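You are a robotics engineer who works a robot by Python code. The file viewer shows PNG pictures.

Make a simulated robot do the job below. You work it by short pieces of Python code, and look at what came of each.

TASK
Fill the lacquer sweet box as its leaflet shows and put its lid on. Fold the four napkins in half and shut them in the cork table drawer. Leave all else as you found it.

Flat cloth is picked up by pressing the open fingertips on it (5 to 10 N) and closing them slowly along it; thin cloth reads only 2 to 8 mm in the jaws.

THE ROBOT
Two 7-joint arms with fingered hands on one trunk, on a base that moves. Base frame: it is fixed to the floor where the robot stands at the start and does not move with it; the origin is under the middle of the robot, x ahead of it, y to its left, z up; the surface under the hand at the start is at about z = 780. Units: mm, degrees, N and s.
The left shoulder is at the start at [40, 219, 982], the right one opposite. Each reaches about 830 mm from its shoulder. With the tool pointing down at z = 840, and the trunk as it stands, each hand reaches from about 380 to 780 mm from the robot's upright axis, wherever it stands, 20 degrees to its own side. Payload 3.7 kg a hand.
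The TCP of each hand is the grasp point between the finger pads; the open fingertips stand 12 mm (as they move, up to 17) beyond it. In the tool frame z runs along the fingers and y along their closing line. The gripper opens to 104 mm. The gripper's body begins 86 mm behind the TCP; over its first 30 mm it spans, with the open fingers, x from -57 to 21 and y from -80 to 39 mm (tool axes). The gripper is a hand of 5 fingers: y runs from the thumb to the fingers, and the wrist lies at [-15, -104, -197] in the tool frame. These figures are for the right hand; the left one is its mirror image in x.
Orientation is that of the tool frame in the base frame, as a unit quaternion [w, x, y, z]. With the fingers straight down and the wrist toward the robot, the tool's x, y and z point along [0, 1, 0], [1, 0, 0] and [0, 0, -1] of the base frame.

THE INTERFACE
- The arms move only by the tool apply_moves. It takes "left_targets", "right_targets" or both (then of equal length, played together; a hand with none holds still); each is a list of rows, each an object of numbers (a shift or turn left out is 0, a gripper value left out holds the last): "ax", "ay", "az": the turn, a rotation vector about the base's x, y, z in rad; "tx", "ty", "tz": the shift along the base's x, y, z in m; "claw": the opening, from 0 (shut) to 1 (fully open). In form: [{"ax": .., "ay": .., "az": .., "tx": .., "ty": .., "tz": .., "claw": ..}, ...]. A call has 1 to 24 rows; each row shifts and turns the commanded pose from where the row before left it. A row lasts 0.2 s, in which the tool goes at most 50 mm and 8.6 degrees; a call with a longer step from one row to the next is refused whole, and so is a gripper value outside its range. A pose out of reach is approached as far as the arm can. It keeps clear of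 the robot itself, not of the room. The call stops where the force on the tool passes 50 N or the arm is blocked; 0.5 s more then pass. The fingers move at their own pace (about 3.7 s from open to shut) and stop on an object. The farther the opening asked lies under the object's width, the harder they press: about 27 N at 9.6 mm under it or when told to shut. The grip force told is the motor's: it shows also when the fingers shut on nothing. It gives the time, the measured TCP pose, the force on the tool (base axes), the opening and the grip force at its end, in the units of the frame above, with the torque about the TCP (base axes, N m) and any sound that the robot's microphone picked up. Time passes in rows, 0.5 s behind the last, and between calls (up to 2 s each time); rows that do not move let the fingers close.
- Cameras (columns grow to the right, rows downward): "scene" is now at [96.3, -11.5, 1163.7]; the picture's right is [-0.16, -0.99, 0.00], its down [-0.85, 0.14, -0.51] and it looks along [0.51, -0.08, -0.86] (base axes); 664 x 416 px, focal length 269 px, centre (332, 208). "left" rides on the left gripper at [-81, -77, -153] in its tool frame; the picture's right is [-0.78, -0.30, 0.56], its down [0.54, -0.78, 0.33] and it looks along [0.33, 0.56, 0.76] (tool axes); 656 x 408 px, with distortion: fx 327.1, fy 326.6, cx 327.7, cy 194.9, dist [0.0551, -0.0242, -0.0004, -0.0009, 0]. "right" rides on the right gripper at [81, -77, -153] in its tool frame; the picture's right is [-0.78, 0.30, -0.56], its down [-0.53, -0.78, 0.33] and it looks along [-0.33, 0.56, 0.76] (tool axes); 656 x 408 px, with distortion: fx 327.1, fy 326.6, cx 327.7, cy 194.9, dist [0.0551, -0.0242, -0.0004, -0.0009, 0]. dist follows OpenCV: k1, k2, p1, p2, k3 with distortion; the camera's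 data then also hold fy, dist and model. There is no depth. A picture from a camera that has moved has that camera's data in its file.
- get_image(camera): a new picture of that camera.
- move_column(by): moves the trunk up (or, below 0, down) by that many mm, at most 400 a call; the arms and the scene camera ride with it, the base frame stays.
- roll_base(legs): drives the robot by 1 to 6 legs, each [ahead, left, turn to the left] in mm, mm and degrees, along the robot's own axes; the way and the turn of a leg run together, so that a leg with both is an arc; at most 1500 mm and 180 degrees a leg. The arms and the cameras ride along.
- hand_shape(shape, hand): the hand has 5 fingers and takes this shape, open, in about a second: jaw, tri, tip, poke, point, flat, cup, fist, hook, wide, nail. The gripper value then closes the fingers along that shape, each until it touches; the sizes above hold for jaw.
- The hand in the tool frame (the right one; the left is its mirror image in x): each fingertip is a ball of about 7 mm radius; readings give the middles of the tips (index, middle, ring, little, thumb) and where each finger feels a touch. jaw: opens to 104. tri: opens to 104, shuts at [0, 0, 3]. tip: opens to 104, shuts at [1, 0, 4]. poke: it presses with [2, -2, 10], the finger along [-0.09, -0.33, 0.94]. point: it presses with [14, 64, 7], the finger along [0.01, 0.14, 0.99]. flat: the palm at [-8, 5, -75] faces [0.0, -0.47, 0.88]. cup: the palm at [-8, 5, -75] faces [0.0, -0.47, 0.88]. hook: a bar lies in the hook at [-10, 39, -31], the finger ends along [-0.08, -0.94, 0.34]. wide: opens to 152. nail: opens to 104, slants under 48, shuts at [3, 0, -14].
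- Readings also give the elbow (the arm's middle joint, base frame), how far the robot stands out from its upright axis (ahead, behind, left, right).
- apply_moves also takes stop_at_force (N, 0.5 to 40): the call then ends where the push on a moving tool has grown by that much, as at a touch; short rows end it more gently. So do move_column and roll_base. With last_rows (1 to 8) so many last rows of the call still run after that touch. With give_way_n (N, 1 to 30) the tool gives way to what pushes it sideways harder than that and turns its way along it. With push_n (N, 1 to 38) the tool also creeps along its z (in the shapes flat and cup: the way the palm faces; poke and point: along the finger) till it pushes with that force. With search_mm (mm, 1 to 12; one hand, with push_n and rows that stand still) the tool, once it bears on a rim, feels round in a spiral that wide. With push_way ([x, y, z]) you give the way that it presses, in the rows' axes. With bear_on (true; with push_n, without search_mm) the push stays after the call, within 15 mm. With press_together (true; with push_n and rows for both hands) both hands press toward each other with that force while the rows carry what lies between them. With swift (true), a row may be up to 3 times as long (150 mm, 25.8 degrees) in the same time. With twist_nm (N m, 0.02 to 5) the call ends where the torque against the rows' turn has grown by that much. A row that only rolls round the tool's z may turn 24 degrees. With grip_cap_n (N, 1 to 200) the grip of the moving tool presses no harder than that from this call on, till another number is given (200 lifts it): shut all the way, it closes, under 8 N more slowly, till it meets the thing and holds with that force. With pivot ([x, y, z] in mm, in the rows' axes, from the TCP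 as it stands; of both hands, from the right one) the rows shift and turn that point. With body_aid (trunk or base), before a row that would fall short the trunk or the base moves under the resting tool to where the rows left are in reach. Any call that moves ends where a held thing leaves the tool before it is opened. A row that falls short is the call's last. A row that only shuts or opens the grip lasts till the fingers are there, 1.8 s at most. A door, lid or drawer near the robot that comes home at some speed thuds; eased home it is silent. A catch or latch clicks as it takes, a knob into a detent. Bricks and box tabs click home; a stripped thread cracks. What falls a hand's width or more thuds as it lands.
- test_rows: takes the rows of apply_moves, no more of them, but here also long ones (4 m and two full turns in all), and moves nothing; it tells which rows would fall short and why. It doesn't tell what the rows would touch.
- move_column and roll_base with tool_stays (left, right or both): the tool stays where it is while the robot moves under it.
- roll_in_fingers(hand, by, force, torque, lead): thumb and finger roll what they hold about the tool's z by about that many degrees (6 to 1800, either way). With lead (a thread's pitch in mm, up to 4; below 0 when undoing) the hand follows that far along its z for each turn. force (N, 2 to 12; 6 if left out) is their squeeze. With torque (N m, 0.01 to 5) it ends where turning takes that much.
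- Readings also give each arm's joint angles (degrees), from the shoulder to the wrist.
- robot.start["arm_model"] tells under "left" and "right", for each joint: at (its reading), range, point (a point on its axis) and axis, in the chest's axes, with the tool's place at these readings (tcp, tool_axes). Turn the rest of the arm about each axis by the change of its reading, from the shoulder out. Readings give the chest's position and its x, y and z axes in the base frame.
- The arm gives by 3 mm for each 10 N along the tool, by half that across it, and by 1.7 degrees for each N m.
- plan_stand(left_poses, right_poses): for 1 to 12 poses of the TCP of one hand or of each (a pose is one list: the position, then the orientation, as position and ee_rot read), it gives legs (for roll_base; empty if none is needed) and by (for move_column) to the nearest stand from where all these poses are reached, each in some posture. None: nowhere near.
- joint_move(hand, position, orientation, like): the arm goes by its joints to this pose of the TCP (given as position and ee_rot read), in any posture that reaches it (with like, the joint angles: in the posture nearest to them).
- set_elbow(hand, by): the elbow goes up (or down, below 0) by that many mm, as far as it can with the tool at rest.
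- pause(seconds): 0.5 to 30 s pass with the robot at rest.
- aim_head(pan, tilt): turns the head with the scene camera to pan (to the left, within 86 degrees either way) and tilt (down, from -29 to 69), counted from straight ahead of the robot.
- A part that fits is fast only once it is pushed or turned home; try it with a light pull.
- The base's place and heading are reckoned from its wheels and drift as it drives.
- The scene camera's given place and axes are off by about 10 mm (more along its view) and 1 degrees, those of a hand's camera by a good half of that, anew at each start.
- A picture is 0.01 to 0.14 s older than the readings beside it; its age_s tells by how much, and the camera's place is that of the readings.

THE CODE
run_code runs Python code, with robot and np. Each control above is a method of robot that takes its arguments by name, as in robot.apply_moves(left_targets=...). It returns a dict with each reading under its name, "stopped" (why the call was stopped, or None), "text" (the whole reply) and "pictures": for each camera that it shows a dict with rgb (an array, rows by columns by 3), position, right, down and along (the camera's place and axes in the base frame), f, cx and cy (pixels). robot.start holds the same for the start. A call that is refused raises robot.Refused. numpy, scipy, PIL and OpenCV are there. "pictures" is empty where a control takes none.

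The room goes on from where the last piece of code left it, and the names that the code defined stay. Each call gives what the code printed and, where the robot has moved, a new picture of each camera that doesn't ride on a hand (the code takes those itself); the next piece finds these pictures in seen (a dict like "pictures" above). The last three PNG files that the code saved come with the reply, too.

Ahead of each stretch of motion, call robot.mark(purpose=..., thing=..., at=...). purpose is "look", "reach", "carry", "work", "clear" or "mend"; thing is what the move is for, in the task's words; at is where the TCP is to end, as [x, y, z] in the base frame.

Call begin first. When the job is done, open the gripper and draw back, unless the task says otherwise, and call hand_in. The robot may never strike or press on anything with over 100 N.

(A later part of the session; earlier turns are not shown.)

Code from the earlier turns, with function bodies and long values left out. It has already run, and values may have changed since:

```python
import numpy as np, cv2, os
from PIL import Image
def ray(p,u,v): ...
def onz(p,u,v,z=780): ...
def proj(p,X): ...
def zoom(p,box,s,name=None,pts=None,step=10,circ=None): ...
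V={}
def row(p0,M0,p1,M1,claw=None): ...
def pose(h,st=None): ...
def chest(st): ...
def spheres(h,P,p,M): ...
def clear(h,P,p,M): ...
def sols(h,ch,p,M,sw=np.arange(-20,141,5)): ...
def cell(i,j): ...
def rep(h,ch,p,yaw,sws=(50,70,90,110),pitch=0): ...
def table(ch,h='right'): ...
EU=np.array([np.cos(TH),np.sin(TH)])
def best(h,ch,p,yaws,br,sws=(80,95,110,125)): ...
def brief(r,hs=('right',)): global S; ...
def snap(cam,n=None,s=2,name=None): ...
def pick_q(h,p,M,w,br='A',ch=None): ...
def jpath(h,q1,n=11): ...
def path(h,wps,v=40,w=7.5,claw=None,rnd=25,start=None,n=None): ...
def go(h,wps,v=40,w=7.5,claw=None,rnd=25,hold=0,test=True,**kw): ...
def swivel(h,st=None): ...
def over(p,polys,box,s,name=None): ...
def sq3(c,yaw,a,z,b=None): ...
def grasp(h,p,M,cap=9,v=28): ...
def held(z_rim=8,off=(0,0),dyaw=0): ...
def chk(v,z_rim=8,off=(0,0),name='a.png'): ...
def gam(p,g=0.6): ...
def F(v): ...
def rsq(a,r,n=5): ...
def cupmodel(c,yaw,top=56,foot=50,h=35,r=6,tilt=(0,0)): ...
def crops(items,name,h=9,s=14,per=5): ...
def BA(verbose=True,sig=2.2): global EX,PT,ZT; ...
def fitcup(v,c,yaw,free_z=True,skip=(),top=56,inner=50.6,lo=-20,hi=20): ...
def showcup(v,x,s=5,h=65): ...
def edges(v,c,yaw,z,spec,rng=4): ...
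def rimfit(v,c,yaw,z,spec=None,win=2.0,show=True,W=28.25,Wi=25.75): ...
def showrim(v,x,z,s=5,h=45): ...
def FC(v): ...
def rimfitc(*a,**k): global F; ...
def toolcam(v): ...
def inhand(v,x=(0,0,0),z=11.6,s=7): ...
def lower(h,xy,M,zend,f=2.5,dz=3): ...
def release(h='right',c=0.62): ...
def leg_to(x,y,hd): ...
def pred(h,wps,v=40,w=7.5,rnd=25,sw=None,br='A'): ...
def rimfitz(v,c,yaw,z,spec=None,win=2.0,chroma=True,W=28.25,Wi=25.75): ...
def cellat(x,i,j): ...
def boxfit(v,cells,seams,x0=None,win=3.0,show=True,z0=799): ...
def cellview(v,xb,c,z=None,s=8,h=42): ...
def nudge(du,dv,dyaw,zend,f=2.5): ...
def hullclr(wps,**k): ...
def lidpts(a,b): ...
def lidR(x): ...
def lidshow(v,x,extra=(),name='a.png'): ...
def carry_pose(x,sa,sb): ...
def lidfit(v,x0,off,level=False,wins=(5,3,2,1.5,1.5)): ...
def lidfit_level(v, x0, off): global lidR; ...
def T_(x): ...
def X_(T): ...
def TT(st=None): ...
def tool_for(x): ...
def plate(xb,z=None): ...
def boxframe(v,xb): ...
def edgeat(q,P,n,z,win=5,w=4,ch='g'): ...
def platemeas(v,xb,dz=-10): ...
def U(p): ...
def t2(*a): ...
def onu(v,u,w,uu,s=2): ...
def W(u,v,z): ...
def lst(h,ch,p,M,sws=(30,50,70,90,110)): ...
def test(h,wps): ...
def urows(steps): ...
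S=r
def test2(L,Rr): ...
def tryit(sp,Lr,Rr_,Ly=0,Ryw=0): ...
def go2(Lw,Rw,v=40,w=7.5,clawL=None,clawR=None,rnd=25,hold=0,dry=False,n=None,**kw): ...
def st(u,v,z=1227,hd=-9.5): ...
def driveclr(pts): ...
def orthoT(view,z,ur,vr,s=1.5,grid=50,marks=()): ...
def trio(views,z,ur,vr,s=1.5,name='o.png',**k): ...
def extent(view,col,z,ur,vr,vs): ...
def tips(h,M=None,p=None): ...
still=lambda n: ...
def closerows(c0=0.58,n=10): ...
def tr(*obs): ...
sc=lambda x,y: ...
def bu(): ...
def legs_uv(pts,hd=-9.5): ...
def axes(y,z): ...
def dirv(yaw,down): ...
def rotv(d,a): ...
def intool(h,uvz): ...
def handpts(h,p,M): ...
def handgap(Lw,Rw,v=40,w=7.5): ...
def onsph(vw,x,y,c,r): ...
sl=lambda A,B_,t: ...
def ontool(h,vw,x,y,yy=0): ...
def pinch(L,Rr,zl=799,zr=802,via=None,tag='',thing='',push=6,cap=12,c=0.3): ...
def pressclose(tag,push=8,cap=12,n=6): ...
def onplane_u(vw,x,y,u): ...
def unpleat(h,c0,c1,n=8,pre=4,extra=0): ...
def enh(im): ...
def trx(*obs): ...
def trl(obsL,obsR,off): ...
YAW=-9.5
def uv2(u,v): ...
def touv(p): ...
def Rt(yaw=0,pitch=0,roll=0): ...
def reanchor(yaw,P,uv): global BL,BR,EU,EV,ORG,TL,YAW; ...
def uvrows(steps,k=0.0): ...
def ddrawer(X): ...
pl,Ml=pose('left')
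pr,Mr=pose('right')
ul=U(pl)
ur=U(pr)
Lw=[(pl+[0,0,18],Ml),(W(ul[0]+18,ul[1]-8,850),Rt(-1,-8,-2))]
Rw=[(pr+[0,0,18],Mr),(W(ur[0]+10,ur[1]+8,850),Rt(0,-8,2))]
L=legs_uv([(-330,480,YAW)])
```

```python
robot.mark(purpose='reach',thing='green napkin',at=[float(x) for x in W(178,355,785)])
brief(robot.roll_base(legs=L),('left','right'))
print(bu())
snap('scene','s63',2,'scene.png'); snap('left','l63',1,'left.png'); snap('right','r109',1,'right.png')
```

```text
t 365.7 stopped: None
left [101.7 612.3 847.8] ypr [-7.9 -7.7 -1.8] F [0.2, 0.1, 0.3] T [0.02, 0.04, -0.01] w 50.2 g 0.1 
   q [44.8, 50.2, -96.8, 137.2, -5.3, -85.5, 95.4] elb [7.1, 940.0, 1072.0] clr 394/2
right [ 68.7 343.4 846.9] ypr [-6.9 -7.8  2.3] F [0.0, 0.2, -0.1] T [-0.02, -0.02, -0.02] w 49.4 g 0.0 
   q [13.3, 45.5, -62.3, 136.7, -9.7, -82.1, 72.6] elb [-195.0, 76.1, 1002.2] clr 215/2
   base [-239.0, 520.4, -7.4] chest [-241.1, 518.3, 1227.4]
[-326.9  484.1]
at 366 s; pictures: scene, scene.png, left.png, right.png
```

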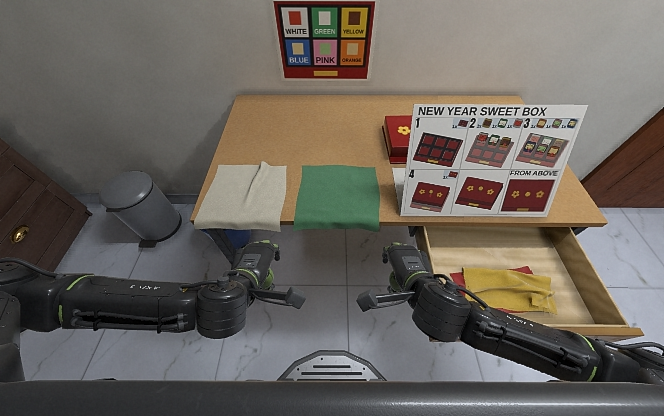

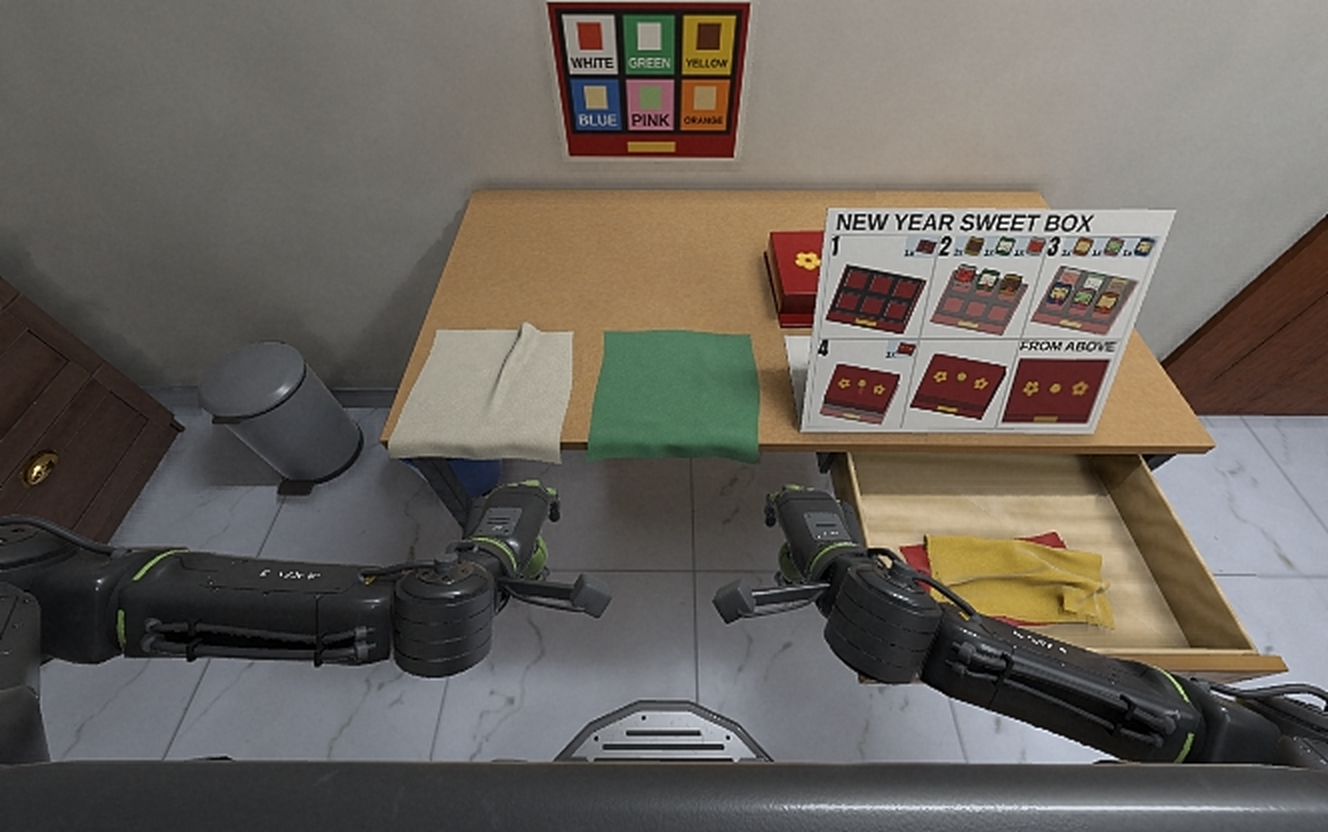

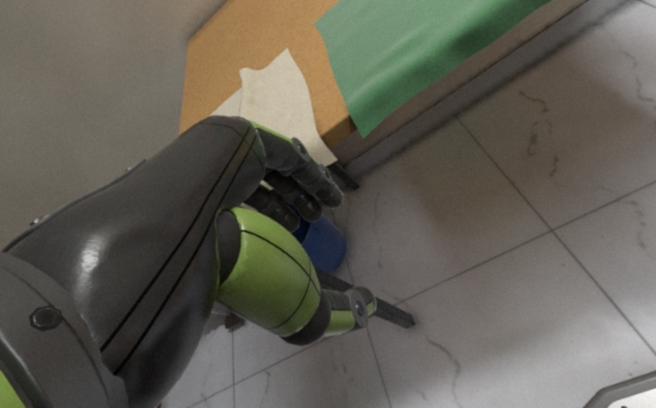

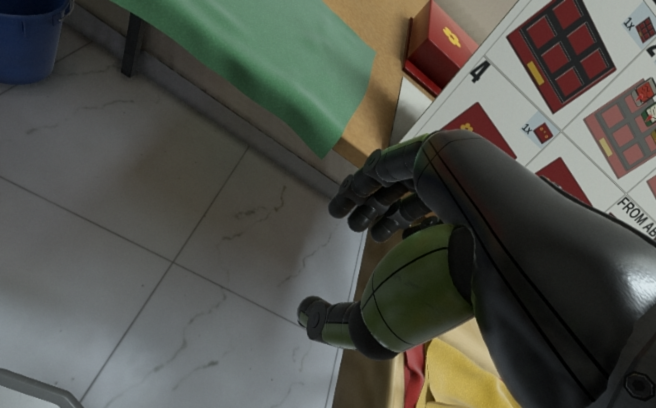

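```python
Image.fromarray(np.hstack([zoom(F('l63'),(310,90,410,180),6),zoom(F('r109'),(280,100,380,190),6)])).save('z1.png')
zoom(F('s63'),(270,205,410,245),9,'z2.png')
print(tr(('l63',363,138),('s63',294,229.5)), tr(('r109',322,158),('s63',379,231)))
print(U(onz(F('s63'),287,221.6,781)),U(onz(F('s63'),395,222.5,781)), U(onz(F('s63'),190.5,220.6,781)))
MLg=Rt(-3,-60,-7); MRg=Rt(-3,-60,7)
Lw=[(W(115,568,768),MLg)]; Rw=[(W(122,358,772),MRg)]
go2(Lw,Rw,v=30,w=7,dry=True); handgap(Lw,Rw,30,7)
```

```text
(array([178., 597., 744.]), [3.2, 3.2]) (array([173., 343., 749.]), [0.4, 0.4])
[182. 610. 781.] [183. 302. 781.] [181. 887. 781.]
rows 9 min cam dist 88 every row is in reach
gap [69, 66, 62, 58, 54, 49, 45, 40, 37] 
dist [267, 259, 251, 244, 236, 229, 221, 213, 210]
at 366 s; pictures: scene, z1.png, z2.png
```

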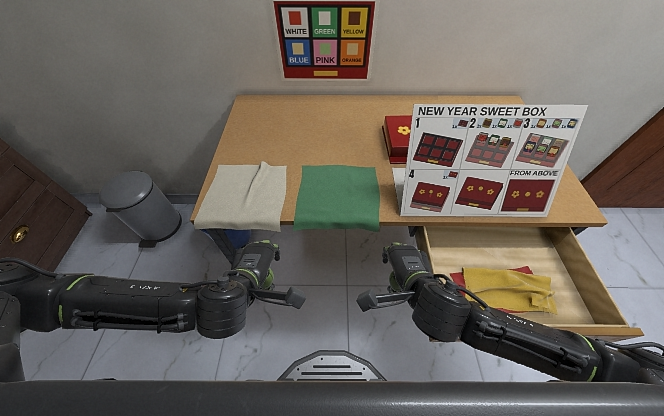

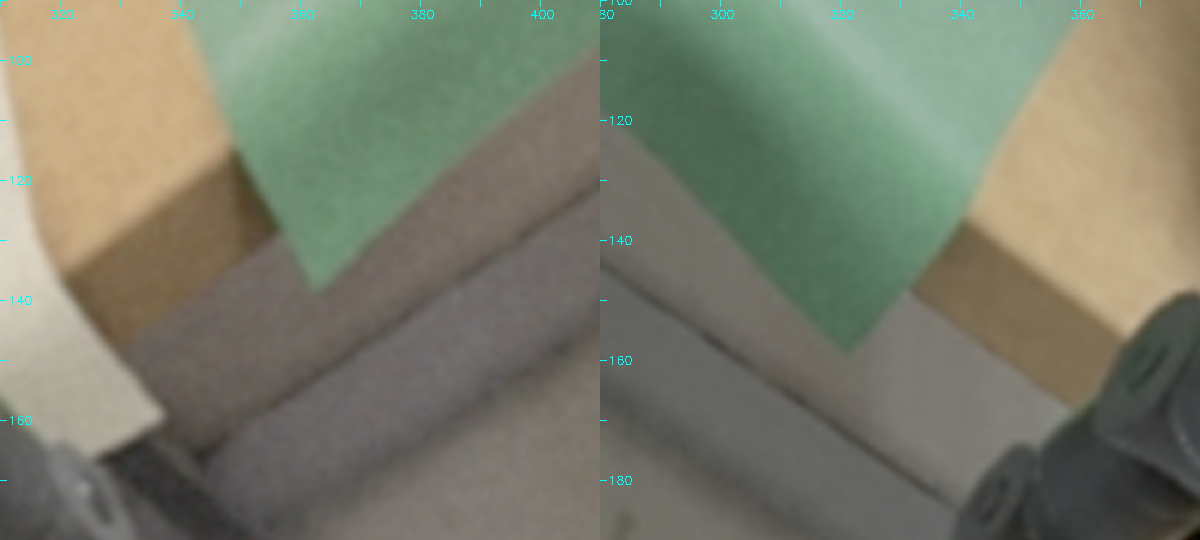

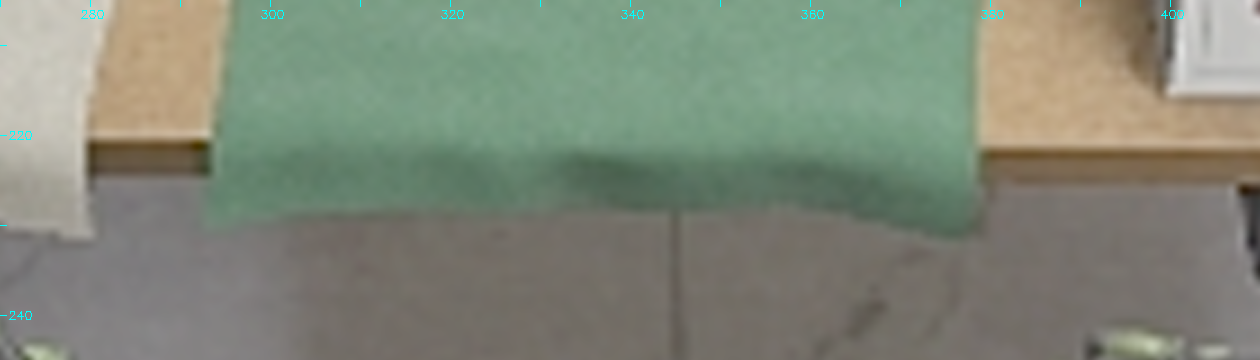

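```python
Lw=[(W(112,570,766),MLg)]; Rw=[(W(118,360,771),MRg)]
go2(Lw,Rw,v=30,w=7)
snap('scene','s64',2,'scene.png'); snap('left','l64',2,'left.png'); snap('right','r110',2,'right.png')
print(tips('left'),tips('right'))
```

```text
rows 9 min cam dist 88 every row is in reach
t 367.9 stopped: None
left [207.9 547.2 765.4] ypr [-10.5 -59.9  -6.8] F [2.3, 0.2, -1.5] T [-0.08, -0.21, -0.14] w 50.2 g 0.1 
   q [30.8, 27.1, -104.5, 78.8, -74.5, -82.5, 135.7] elb [-13.0, 838.0, 975.0] clr 304/2
right [186.1 338.6 771.3] ypr [-10.4 -60.2   6.9] F [-0.1, 0.3, -0.1] T [-0.01, -0.05, -0.03] w 49.4 g 0.1 
   q [9.8, 28.5, -69.9, 80.6, -93.1, -66.8, 132.1] elb [-191.9, 155.0, 945.0] clr 115/2
   left joints allow a turn about the tool's z of : [320.0, -140.0]
   right joints allow a turn about the tool's z of : [140.0, -90.0]
   base [-239.0, 520.4, -7.4] chest [-239.8, 517.8, 1227.1]
[[130.8 561.5 784.7]
 [133.9 578.6 783.3]
 [133.5 595.9 784.7]
 [126.3 612.8 792.1]
 [ 98.7 569.4 727.9]] [[137.5 366.  790.8]
 [138.2 347.9 789.8]
 [135.9 332.2 790. ]
 [127.8 316.1 797.7]
 [105.1 361.1 735.2]]
at 368 s; pictures: scene, scene.png, left.png, right.png
```

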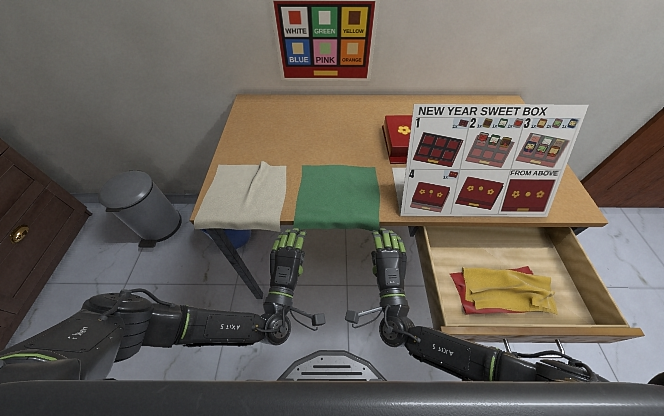

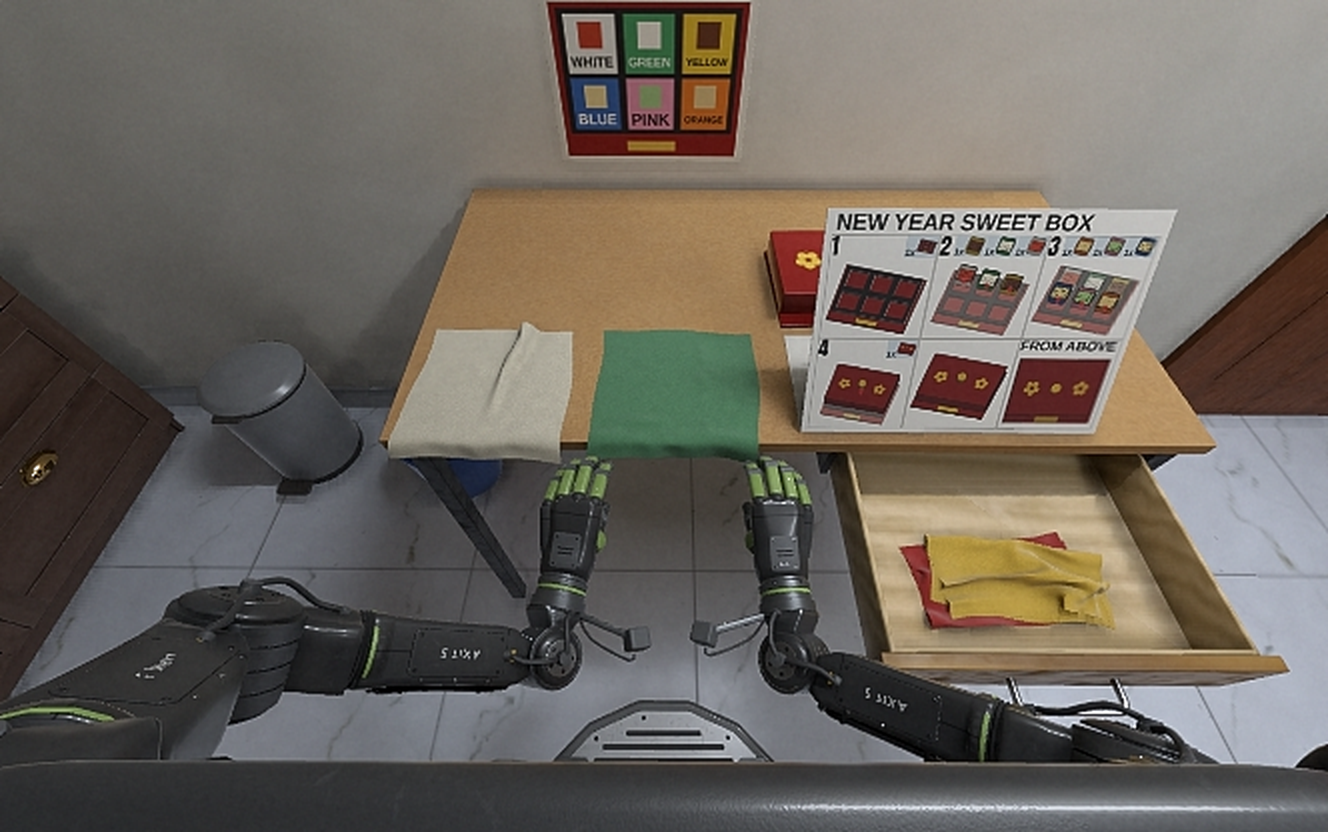

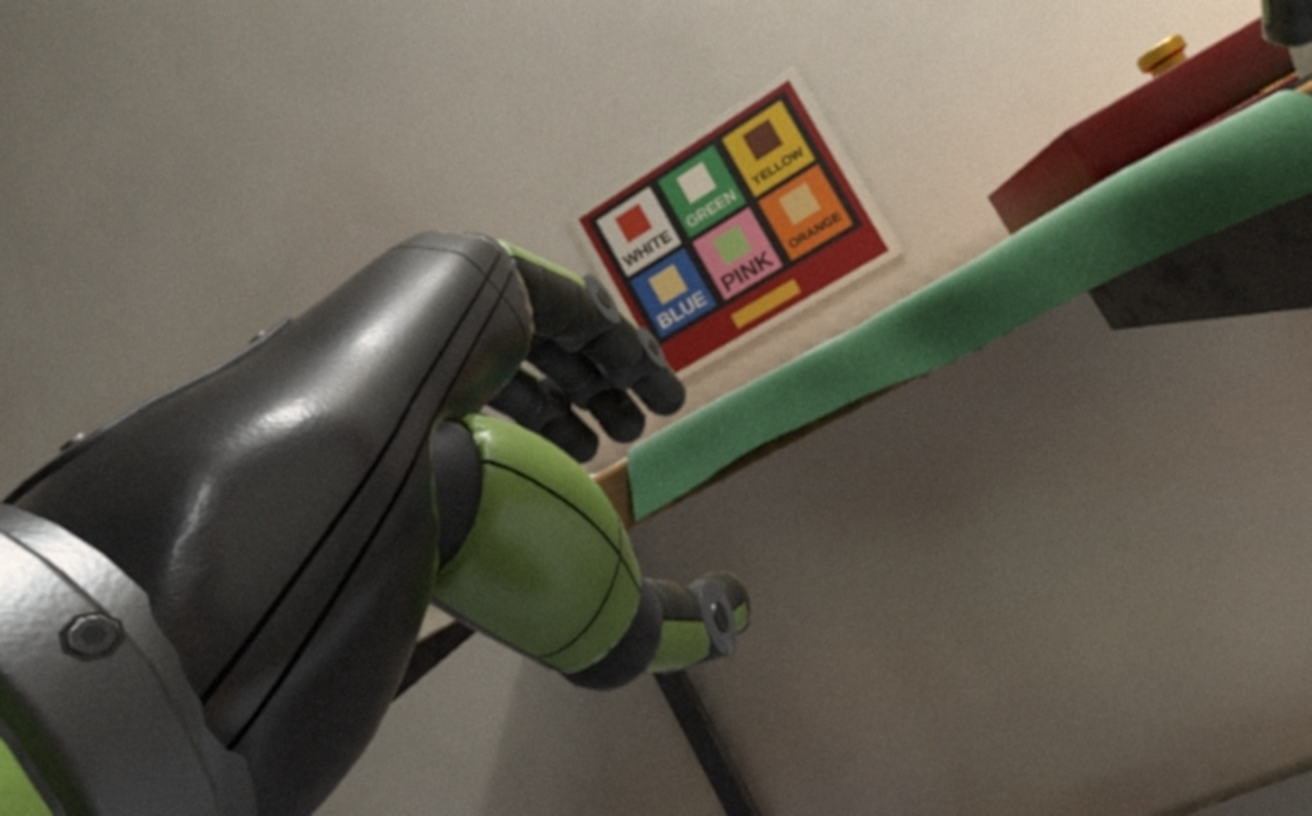

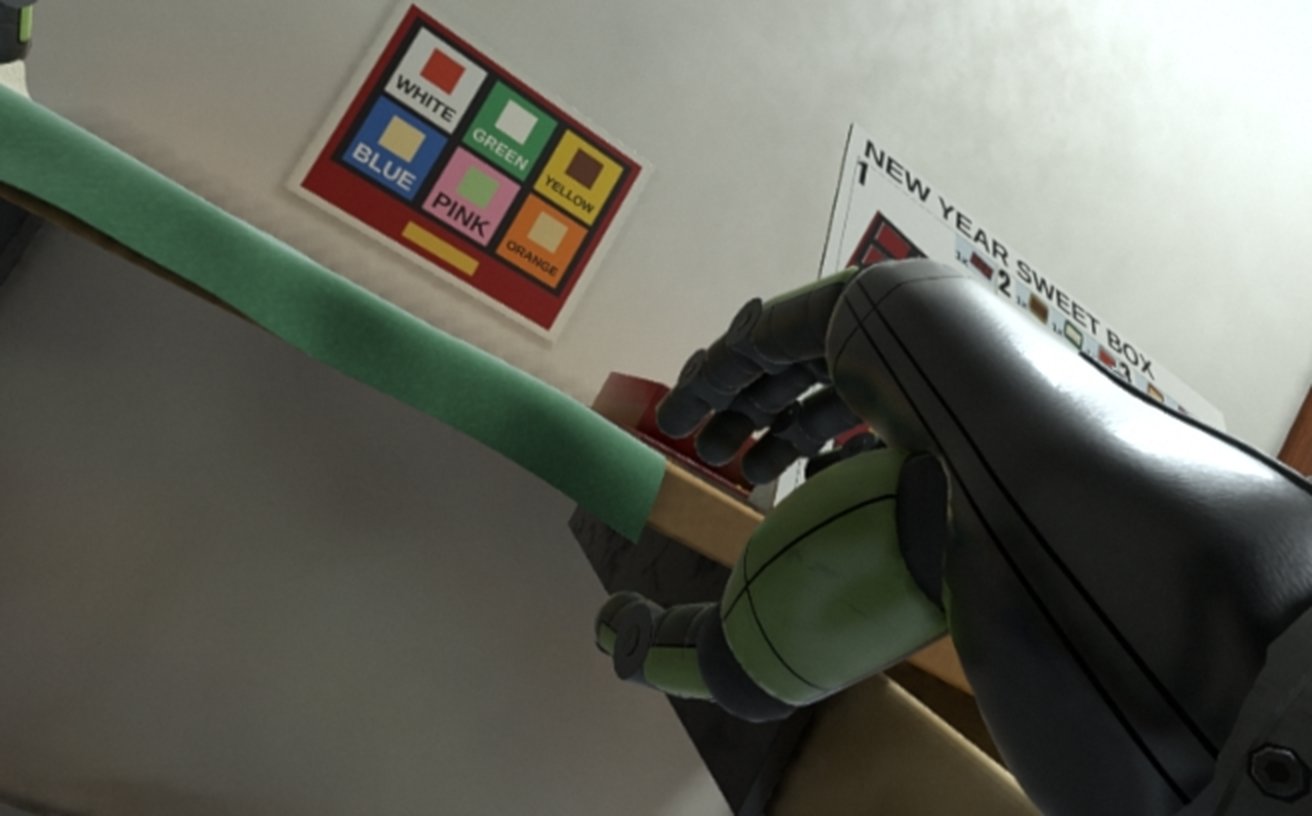

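```python
Image.fromarray(np.hstack([zoom(F('l64'),(280,200,380,290),7),zoom(F('r110'),(280,200,390,290),7)])).save('z1.png')
def trf(*obs):
    A=np.zeros((3,3));b=np.zeros(3);rays=[]
    for vw,x,y in obs:
        o,d=ray(F(vw),x,y); d=d/np.linalg.norm(d); Mx=np.eye(3)-np.outer(d,d); A+=Mx;b+=Mx@o; rays.append((o,Mx))
    X=np.linalg.solve(A,b); return np.r_[touv(X),X[2]].round(1),[round(float(np.linalg.norm(Mx@(X-o))),1) for o,Mx in rays]
def edge2(a,b):
    # a line along v seen at one pixel in each of two views -> (u,z)
    Ls=[]
    for vw,x,y in (a,b):
        o,d=ray(F(vw),x,y); Ls.append((np.array([touv(o)[0],o[2]]),np.array([d[:2]@EU,d[2]])))
    t=np.linalg.solve(np.c_[Ls[0][1],-Ls[1][1]],Ls[1][0]-Ls[0][0]); return (Ls[0][0]+t[0]*Ls[0][1]).round(1)
print('L corner',trf(('l63',363,138.5),('l64',317.5,261)),'R corner',trf(('r109',321.5,158.5),('r110',318.5,271)))
print('L top',edge2(('l63',335,125),('l64',305,234)),'bottom',edge2(('l63',345,137.5),('l64',325,257)))
print('R top',edge2(('r109',355,147),('r110',355,243)),'bottom',edge2(('r109',345,158),('r110',345,272.5)))
```

```text
L corner (array([160.7, 598.9, 758.7]), [1.3, 1.3]) R corner (array([166.4, 344.1, 753.3]), [0.7, 0.7])
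L top [180.4 780.4] bottom [182.3 756.6]
R top [179.9 783.4] bottom [184.4 759.2]
at 368 s; pictures: z1.png
```

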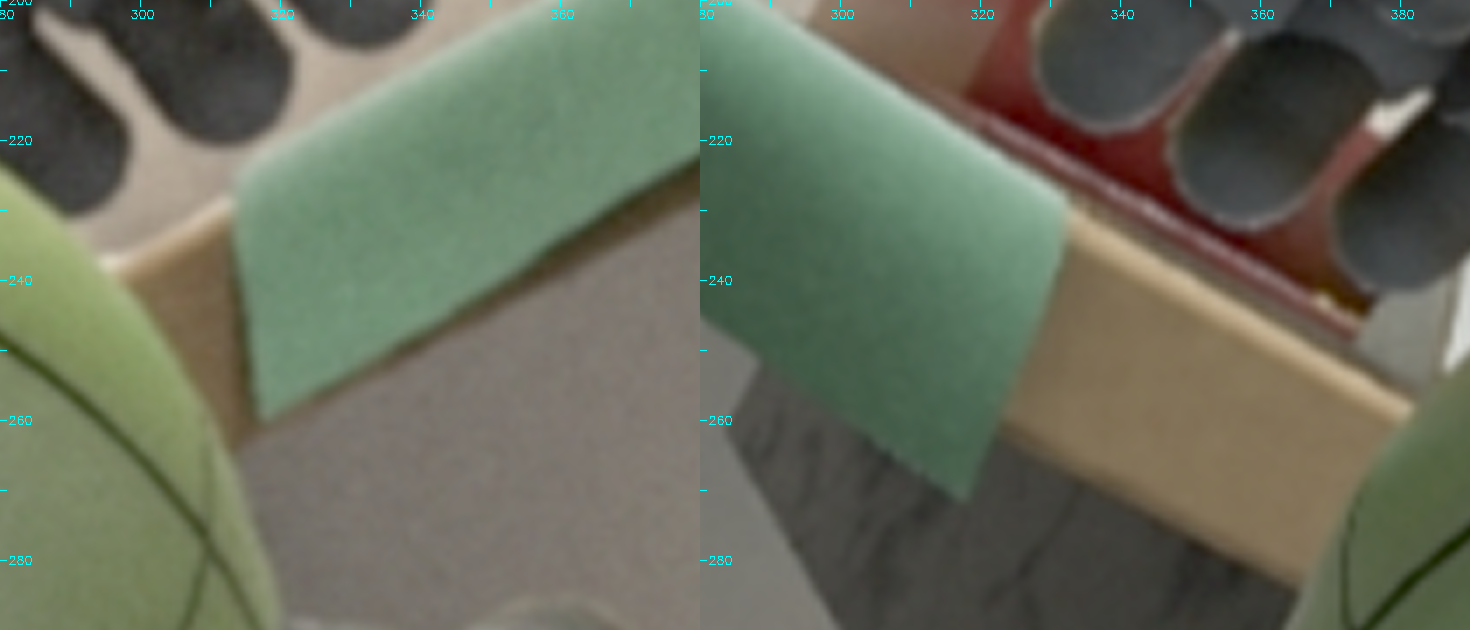

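```python
p,M=pose('right'); P=F('r110')
T=np.array(S['right_fingertips']); px=proj(P,p+T@M.T); print(T,px)
for nm,(x,y) in dict(ring=(316,318.5),mcp=(362,335),topmid=(335,303),botmid=(335,345)).items():
    o,d=ray(P,x,y); o=M.T@(o-p); d=M.T@d
    print(nm,[(o+d*(xx-o[0])/d[0]).round(0) for xx in (-5,0,4,8,12)])
Image.fromarray(np.hstack([enh(zoom(P,(280,270,400,370),7,pts=px)) if False else zoom(P,(280,270,400,370),7,pts=px),zoom(F('l64'),(290,260,410,360),7)])).save('z1.png')
print([k for k in V])
```

```text
[[  6.8  32.3   3.9]
 [-11.4  32.2   3.6]
 [-26.9  31.6   0.3]
 [-42.   34.7 -11.8]
 [  0.3 -31.9   2.9]] [[336.2 206. ]
 [358.  221. ]
 [378.7 232.8]
 [409.6 236.2]
 [310.9 310.6]]
ring [array([ -5., -34.,   5.]), array([  0., -36.,  -4.]), array([  4., -38., -11.]), array([  8., -40., -18.]), array([ 12., -42., -25.])]
mcp [array([ -5., -42., -36.]), array([  0., -44., -43.]), array([  4., -46., -48.]), array([  8., -47., -53.]), array([ 12., -49., -58.])]
topmid [array([ -5., -26.,  -9.]), array([  0., -29., -17.]), array([  4., -32., -23.]), array([  8., -34., -30.]), array([ 12., -36., -36.])]
botmid [array([ -5., -46., -19.]), array([  0., -48., -27.]), array([  4., -50., -33.]), array([  8., -51., -39.]), array([ 12., -52., -45.])]
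['l0', 'r0', 's0', 'l1', 'r1', 's1', 'r2', 'l2', 's2', 'r3', 'r4', 'r5', 'r6', 'r7', 'r8', 'r9', 's3', 'r10', 'r11', 'r12', 'r13', 'r14', 'r15', 'r16', 'r17', 'r18', 'r19', 'r20', 'r21', 'r22', 'r23', 'r24', 'r25', 'r26', 'r27', 'r28', 'r29', 'r30', 'r31', 'r32', 'r33', 'r34', 'r35', 'r36', 'r37', 'r38', 'r39', 'r40', 's4', 'r41', 'r42', 's5', 's6', 's7', 's8', 'r43', 'r44', 's9', 'r45', 's10', 'r46', 'r47', 's11', 's12', 'l3', 'r48', 'r49', 's13', 'l4', 'r50', 's14', 'l5', 'r51', 'l6', 'r52', 'l7', 'r53', 's15', 'l8', 'r54', 's16', 'l9', 'r55', 's17', 's18', 'l10', 'r56', 's19', 'l11', 'r57', 's20', 'l12', 'r58', 'l13', 'l14', 'r59', 's21', 'l15', 'r60', 's22', 'l16', 'r61', 's23', 'l17', 'r62', 's24', 'l18', 'r63', 'ra0', 'la0', 'ra1', 'la1', 'ra2', 'la2', 'ra3', 'la3', 's25', 'r64', 'l19', 's26', 'r65', 'l20', 'r66', 'l21', 's27', 'l22', 'r67', 's28', 'l23', 'r68', 's29', 'l24', 'r69', 's30', 'l25', 'r70', 's31', 'l26', 'r71', 's32', 'l27', 'r72', 's33', 'l28', 'r73', 's34', 'l29', 'r74', 's35', 'r75', 's36', 'l30', 'r76', 's37', 'l31', 'r77', 'l32', 'r78', 's38', 'l33', 'r79', 's39', 'l34', 'r80', 'lp0y', 'rp0y', 'lp1y', 'rp1y', 'sp1y', 'l35', 'r81', 's40', 'lp0y2', 'rp0y2', 'lp1y2', 'rp1y2', 'sp1y2', 'l36', 'r82', 's41', 'l37', 'r83', 's42', 'l38', 'r84', 's43', 'l39', 'r85', 's44', 'l40', 'r86', 's45', 'l41', 'r87', 's46', 'l42', 'r88', 's47', 'l43', 'r89', 's48', 'l44', 'r90', 'r91', 'l45', 'r92', 'l46', 's49', 'r93', 'l47', 's50', 'r94', 'l48', 's51', 'r95', 'r96', 'l49', 'r97', 'l50', 'r98', 'l51', 's52', 'r99', 'l52', 'r100', 'l53', 's53', 'r101', 'l54', 's54', 's55', 'l55', 'r102', 's56', 's57', 'l57', 'r103', 'l58', 'r104', 's58', 'l59', 'r105', 's59', 'l60', 'r106', 's60', 'l61', 'r107', 's61', 's62', 'l62', 'r108', 's63', 'l63', 'r109', 's64', 'l64', 'r110']
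at 368 s; pictures: z1.png
```

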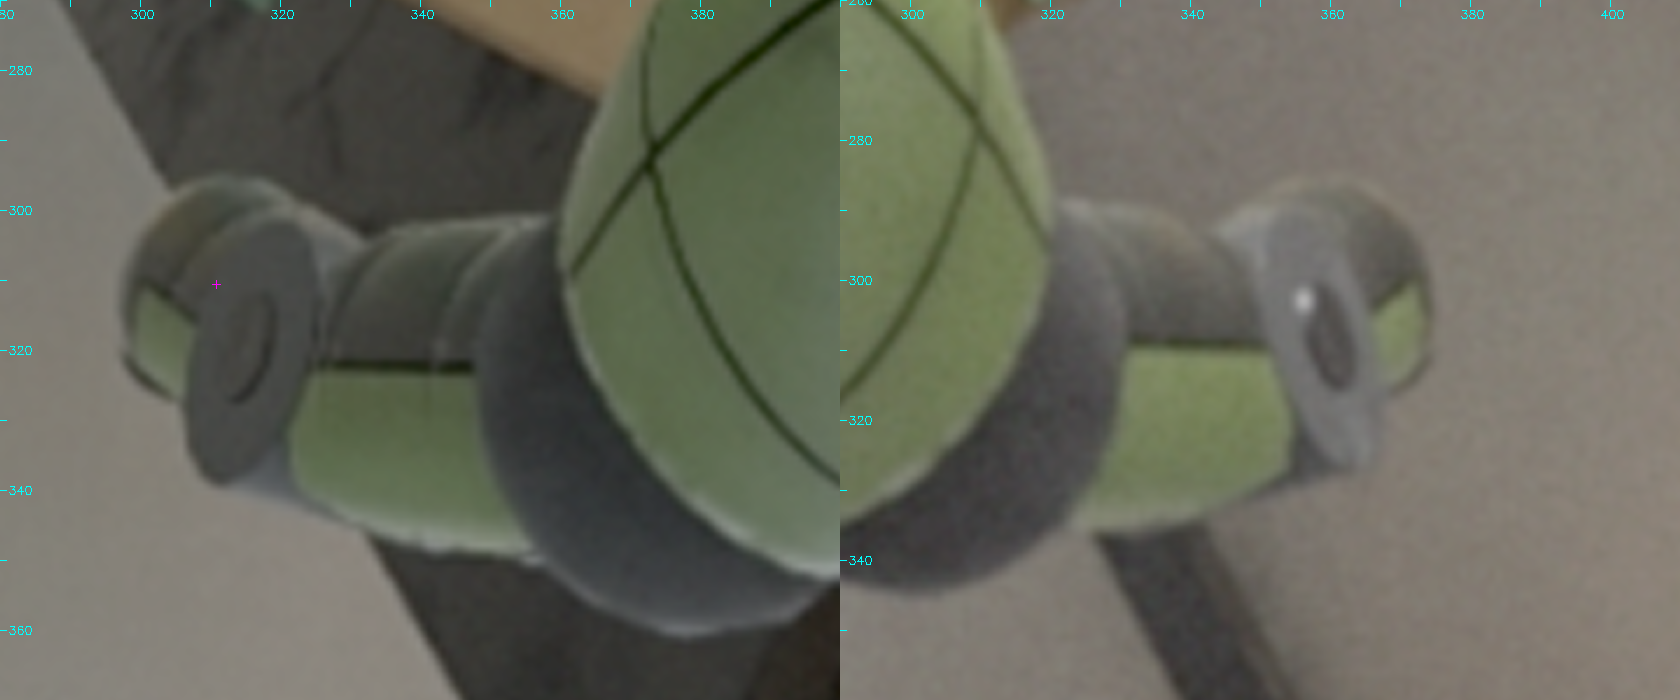

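```python
def tcp_for_thumb(uvz,M,w): return W(*uvz)-M@np.array([0.3,-(w/2+7.3),2.8])
MLg=Rt(-3,-65,-7); MRg=Rt(-3,-65,7)
EL=(181,780.5); ER=(183,783.5); vL,vR=579,364
pl=tcp_for_thumb((EL[0]-9,vL,EL[1]-35),MLg,50); pr=tcp_for_thumb((ER[0]-9,vR,ER[1]-40),MRg,50)
print(U(pl),U(pr)); print(tips('left',MLg,pl),tips('right',MRg,pr))
print('swivel',swivel('left'),swivel('right'))
for h,p_,M in (('left',pl,MLg),('right',pr,MRg)):
    out=[]
    for s in sols(h,chest(S),p_,M,np.arange(20,100,10)):
        if s[1][5]<0 and s[1][0]>-60:
            Ls=spheres(h,s[3],p_,M); out.append((int(s[0]),int(s[2]),int(clear(h,s[3],p_,M)[0]),int((ddrawer(Ls[:,:3])-Ls[:,3]).min())))
    print(h,out)
Lw=[(pl-np.r_[EU*35,0],MLg),(pl,MLg)]; Rw=[(pr-np.r_[EU*35,0],MRg),(pr,MRg)]
go2(Lw,Rw,v=16,w=4,dry=True,rnd=10)
print(U(onz(F('s64'),429.5,335,757)),U(onz(F('s64'),441,328,757)),U(onz(F('s64'),422,228,750)))
```

```text
[183. 578. 776.] [185. 363. 774.]
[[198.9 570.6 796.8]
 [202.1 587.8 795.6]
 [201.7 605.1 796.8]
 [193.9 622.  803.5]
 [171.9 578.3 737.3]] [[201.9 369.1 794.9]
 [202.6 351.  794. ]
 [200.3 335.3 794.1]
 [191.5 319.3 801.2]
 [174.3 364.  736.8]]
swivel 80.89836158268461 53.43782263828671
left [(20, 14, 287, 267), (30, 19, 287, 267), (40, 23, 287, 267), (50, 26, 287, 267), (60, 28, 287, 267), (70, 28, 287, 267), (80, 28, 287, 267), (90, 27, 287, 267)]
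right [(20, 20, 59, 38), (30, 25, 59, 34), (40, 28, 59, 31), (50, 30, 59, 31), (60, 31, 59, 32), (70, 31, 59, 33), (80, 30, 59, 35), (90, 28, 59, 37)]
rows 6 min cam dist 88 every row is in reach
[-107.  255.  757.] [-92. 226. 757.] [185. 217. 750.]
at 368 s; pictures: scene
```

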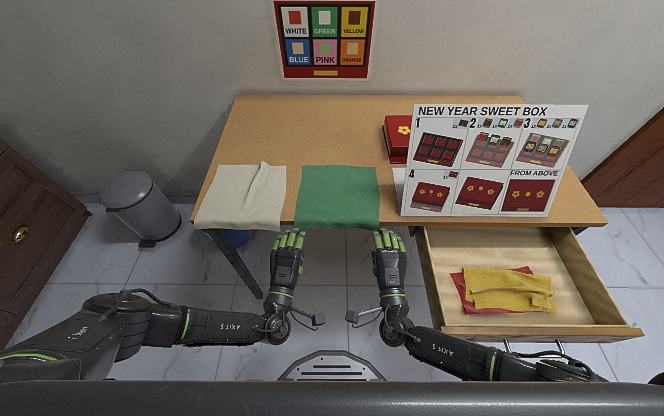

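```python
robot.mark(purpose='reach',thing='green napkin',at=[float(x) for x in pr])
go2(Lw,Rw,v=16,w=4,rnd=10,hold=1)
snap('scene','s65',0); snap('left','l65',0); snap('right','r111',0)
Image.fromarray(np.hstack([zoom(F('l65'),(260,150,460,370),4),zoom(F('r111'),(200,160,400,380),4)])).save('z1.png')
print(tips('left'),tips('right'))
```

```text
rows 7 min cam dist 88 every row is in reach
t 369.7 stopped: None
left [279.1 547.7 776.3] ypr [-10.5 -64.9  -7.1] F [1.9, -0.1, -1.8] T [-0.1, -0.28, -0.09] w 50.2 g 0.1 
   q [35.6, 23.1, -103.2, 66.1, -75.6, -78.9, 144.4] elb [10.0, 813.9, 983.1] clr 288/3
right [252.3 332.9 773.3] ypr [-11.1 -64.8   7.6] F [-0.3, 0.4, -0.1] T [0.01, -0.04, -0.06] w 49.4 g 0.1 
   q [17.7, 21.9, -69.6, 65.8, -96.5, -65.6, 140.7] elb [-146.0, 183.2, 944.1] clr 59/2
   left joints allow a turn about the tool's z of : [140.0, -140.0]
   right joints allow a turn about the tool's z of : [120.0, -290.0]
   base [-239.0, 520.4, -7.4] chest [-239.5, 518.0, 1228.2]
[[199.  571.4 797.1]
 [202.2 588.6 795.9]
 [201.8 605.9 797.1]
 [194.1 622.8 803.8]
 [171.9 579.  737.7]] [[201.7 369.  794.3]
 [202.4 350.9 793.3]
 [200.1 335.2 793.2]
 [191.4 319.1 800.3]
 [173.8 364.2 736.2]]
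at 370 s; pictures: scene, z1.png
```

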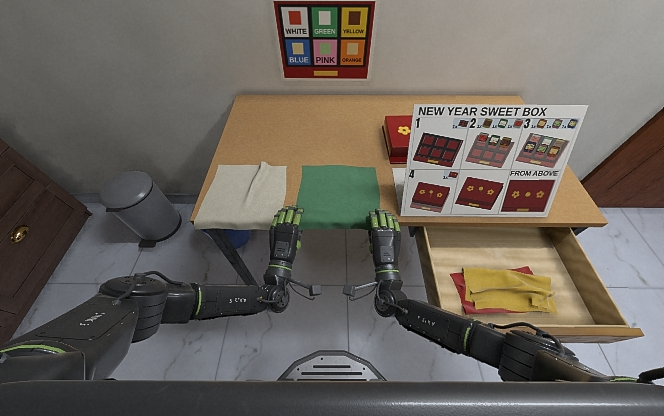

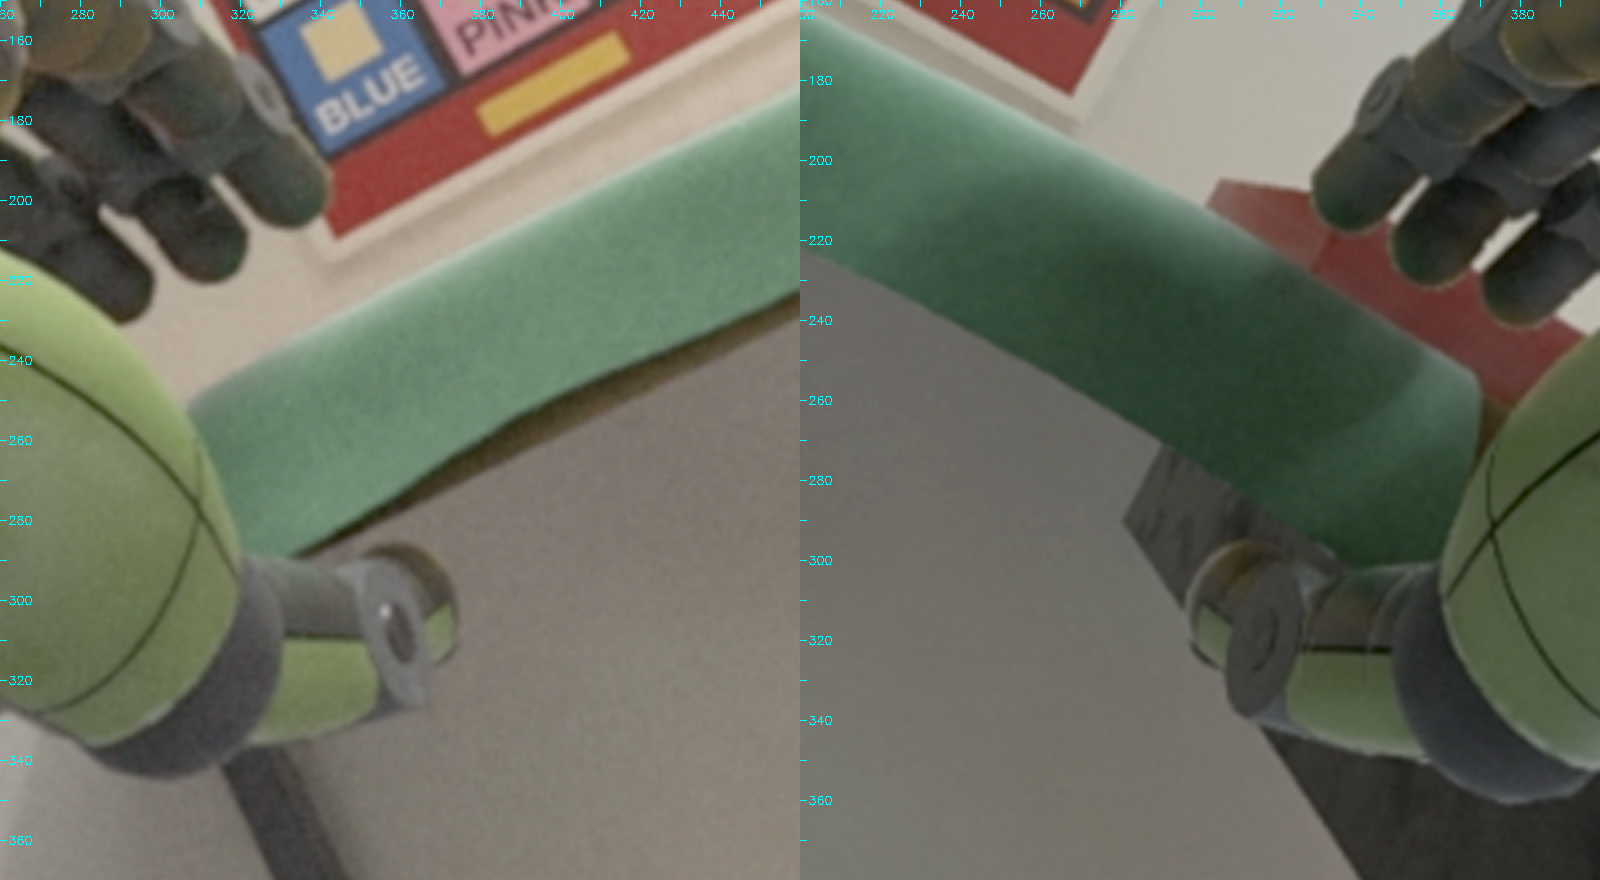

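```python
def scooprows(h,E,v,M,seq):
    pp,pM=CMD[h] if h in CMD else pose(h); rows=[]
    for du,dz,w in seq:
        p_=tcp_for_thumb((E[0]+du,v,E[1]+dz),M,w); rows.append(row(pp,pM,p_,M,max(w,0)/104)); pp,pM=p_,M
    return rows
CMD={}
sl=[(-9,-31,46),(-11,-27,42),(-14,-23,38),(-16,-18,34),(-16,-13,30),(-14,-9,26),(-13,-7,22)]
sr=[(-9,-35,46),(-12,-30,42),(-16,-26,38),(-18,-20,34),(-17,-14,30),(-15,-10,26),(-13,-7,22)]
robot.mark(purpose='work',thing='green napkin',at=[float(x) for x in tcp_for_thumb((ER[0]-12,vR,ER[1]-3),MRg,1)])
brief(robot.apply_moves(left_targets=scooprows('left',EL,vL,MLg,sl),right_targets=scooprows('right',ER,vR,MRg,sr),grip_cap_n=10),('left','right'))
snap('scene','s66',0); snap('left','l66',0); snap('right','r112',0)
Image.fromarray(np.hstack([zoom(F('l66'),(260,150,460,370),4),zoom(F('r112'),(200,160,400,380),4)])).save('z1.png')
zoom(F('s66'),(255,190,415,260),8,'z2.png')
print(tips('left'),tips('right'))
```

```text
t 371.6 stopped: None
left [269.3 548.1 791.1] ypr [-10.4 -65.3  -7.2] F [2.2, 0.2, -1.7] T [-0.08, -0.28, -0.16] w 25.2 g 5.8 
   q [35.8, 25.6, -102.9, 71.9, -75.8, -79.9, 141.0] elb [9.1, 826.9, 987.2] clr 293/2
right [243.4 334.  794.2] ypr [-10.  -64.7   6.3] F [-0.3, 0.2, -0.1] T [0.02, -0.03, -0.04] w 24.1 g 0.5 
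   q [16.1, 25.2, -68.5, 74.1, -94.7, -64.6, 135.1] elb [-157.1, 167.0, 947.1] clr 71/2
   left joints allow a turn about the tool's z of : [140.0, -150.0]
   right joints allow a turn about the tool's z of : [130.0, -90.0]
   base [-239.0, 520.4, -7.4] chest [-239.5, 518.1, 1228.2]
[[184.4 570.7 800.3]
 [186.  588.3 800.1]
 [184.6 605.4 798.6]
 [177.5 622.  804.4]
 [167.1 578.5 766.9]] [[186.7 367.8 801.7]
 [188.4 351.5 803.4]
 [184.7 335.4 799.9]
 [175.  319.5 807.2]
 [170.2 363.4 770.5]]
at 372 s; pictures: scene, z1.png, z2.png
```

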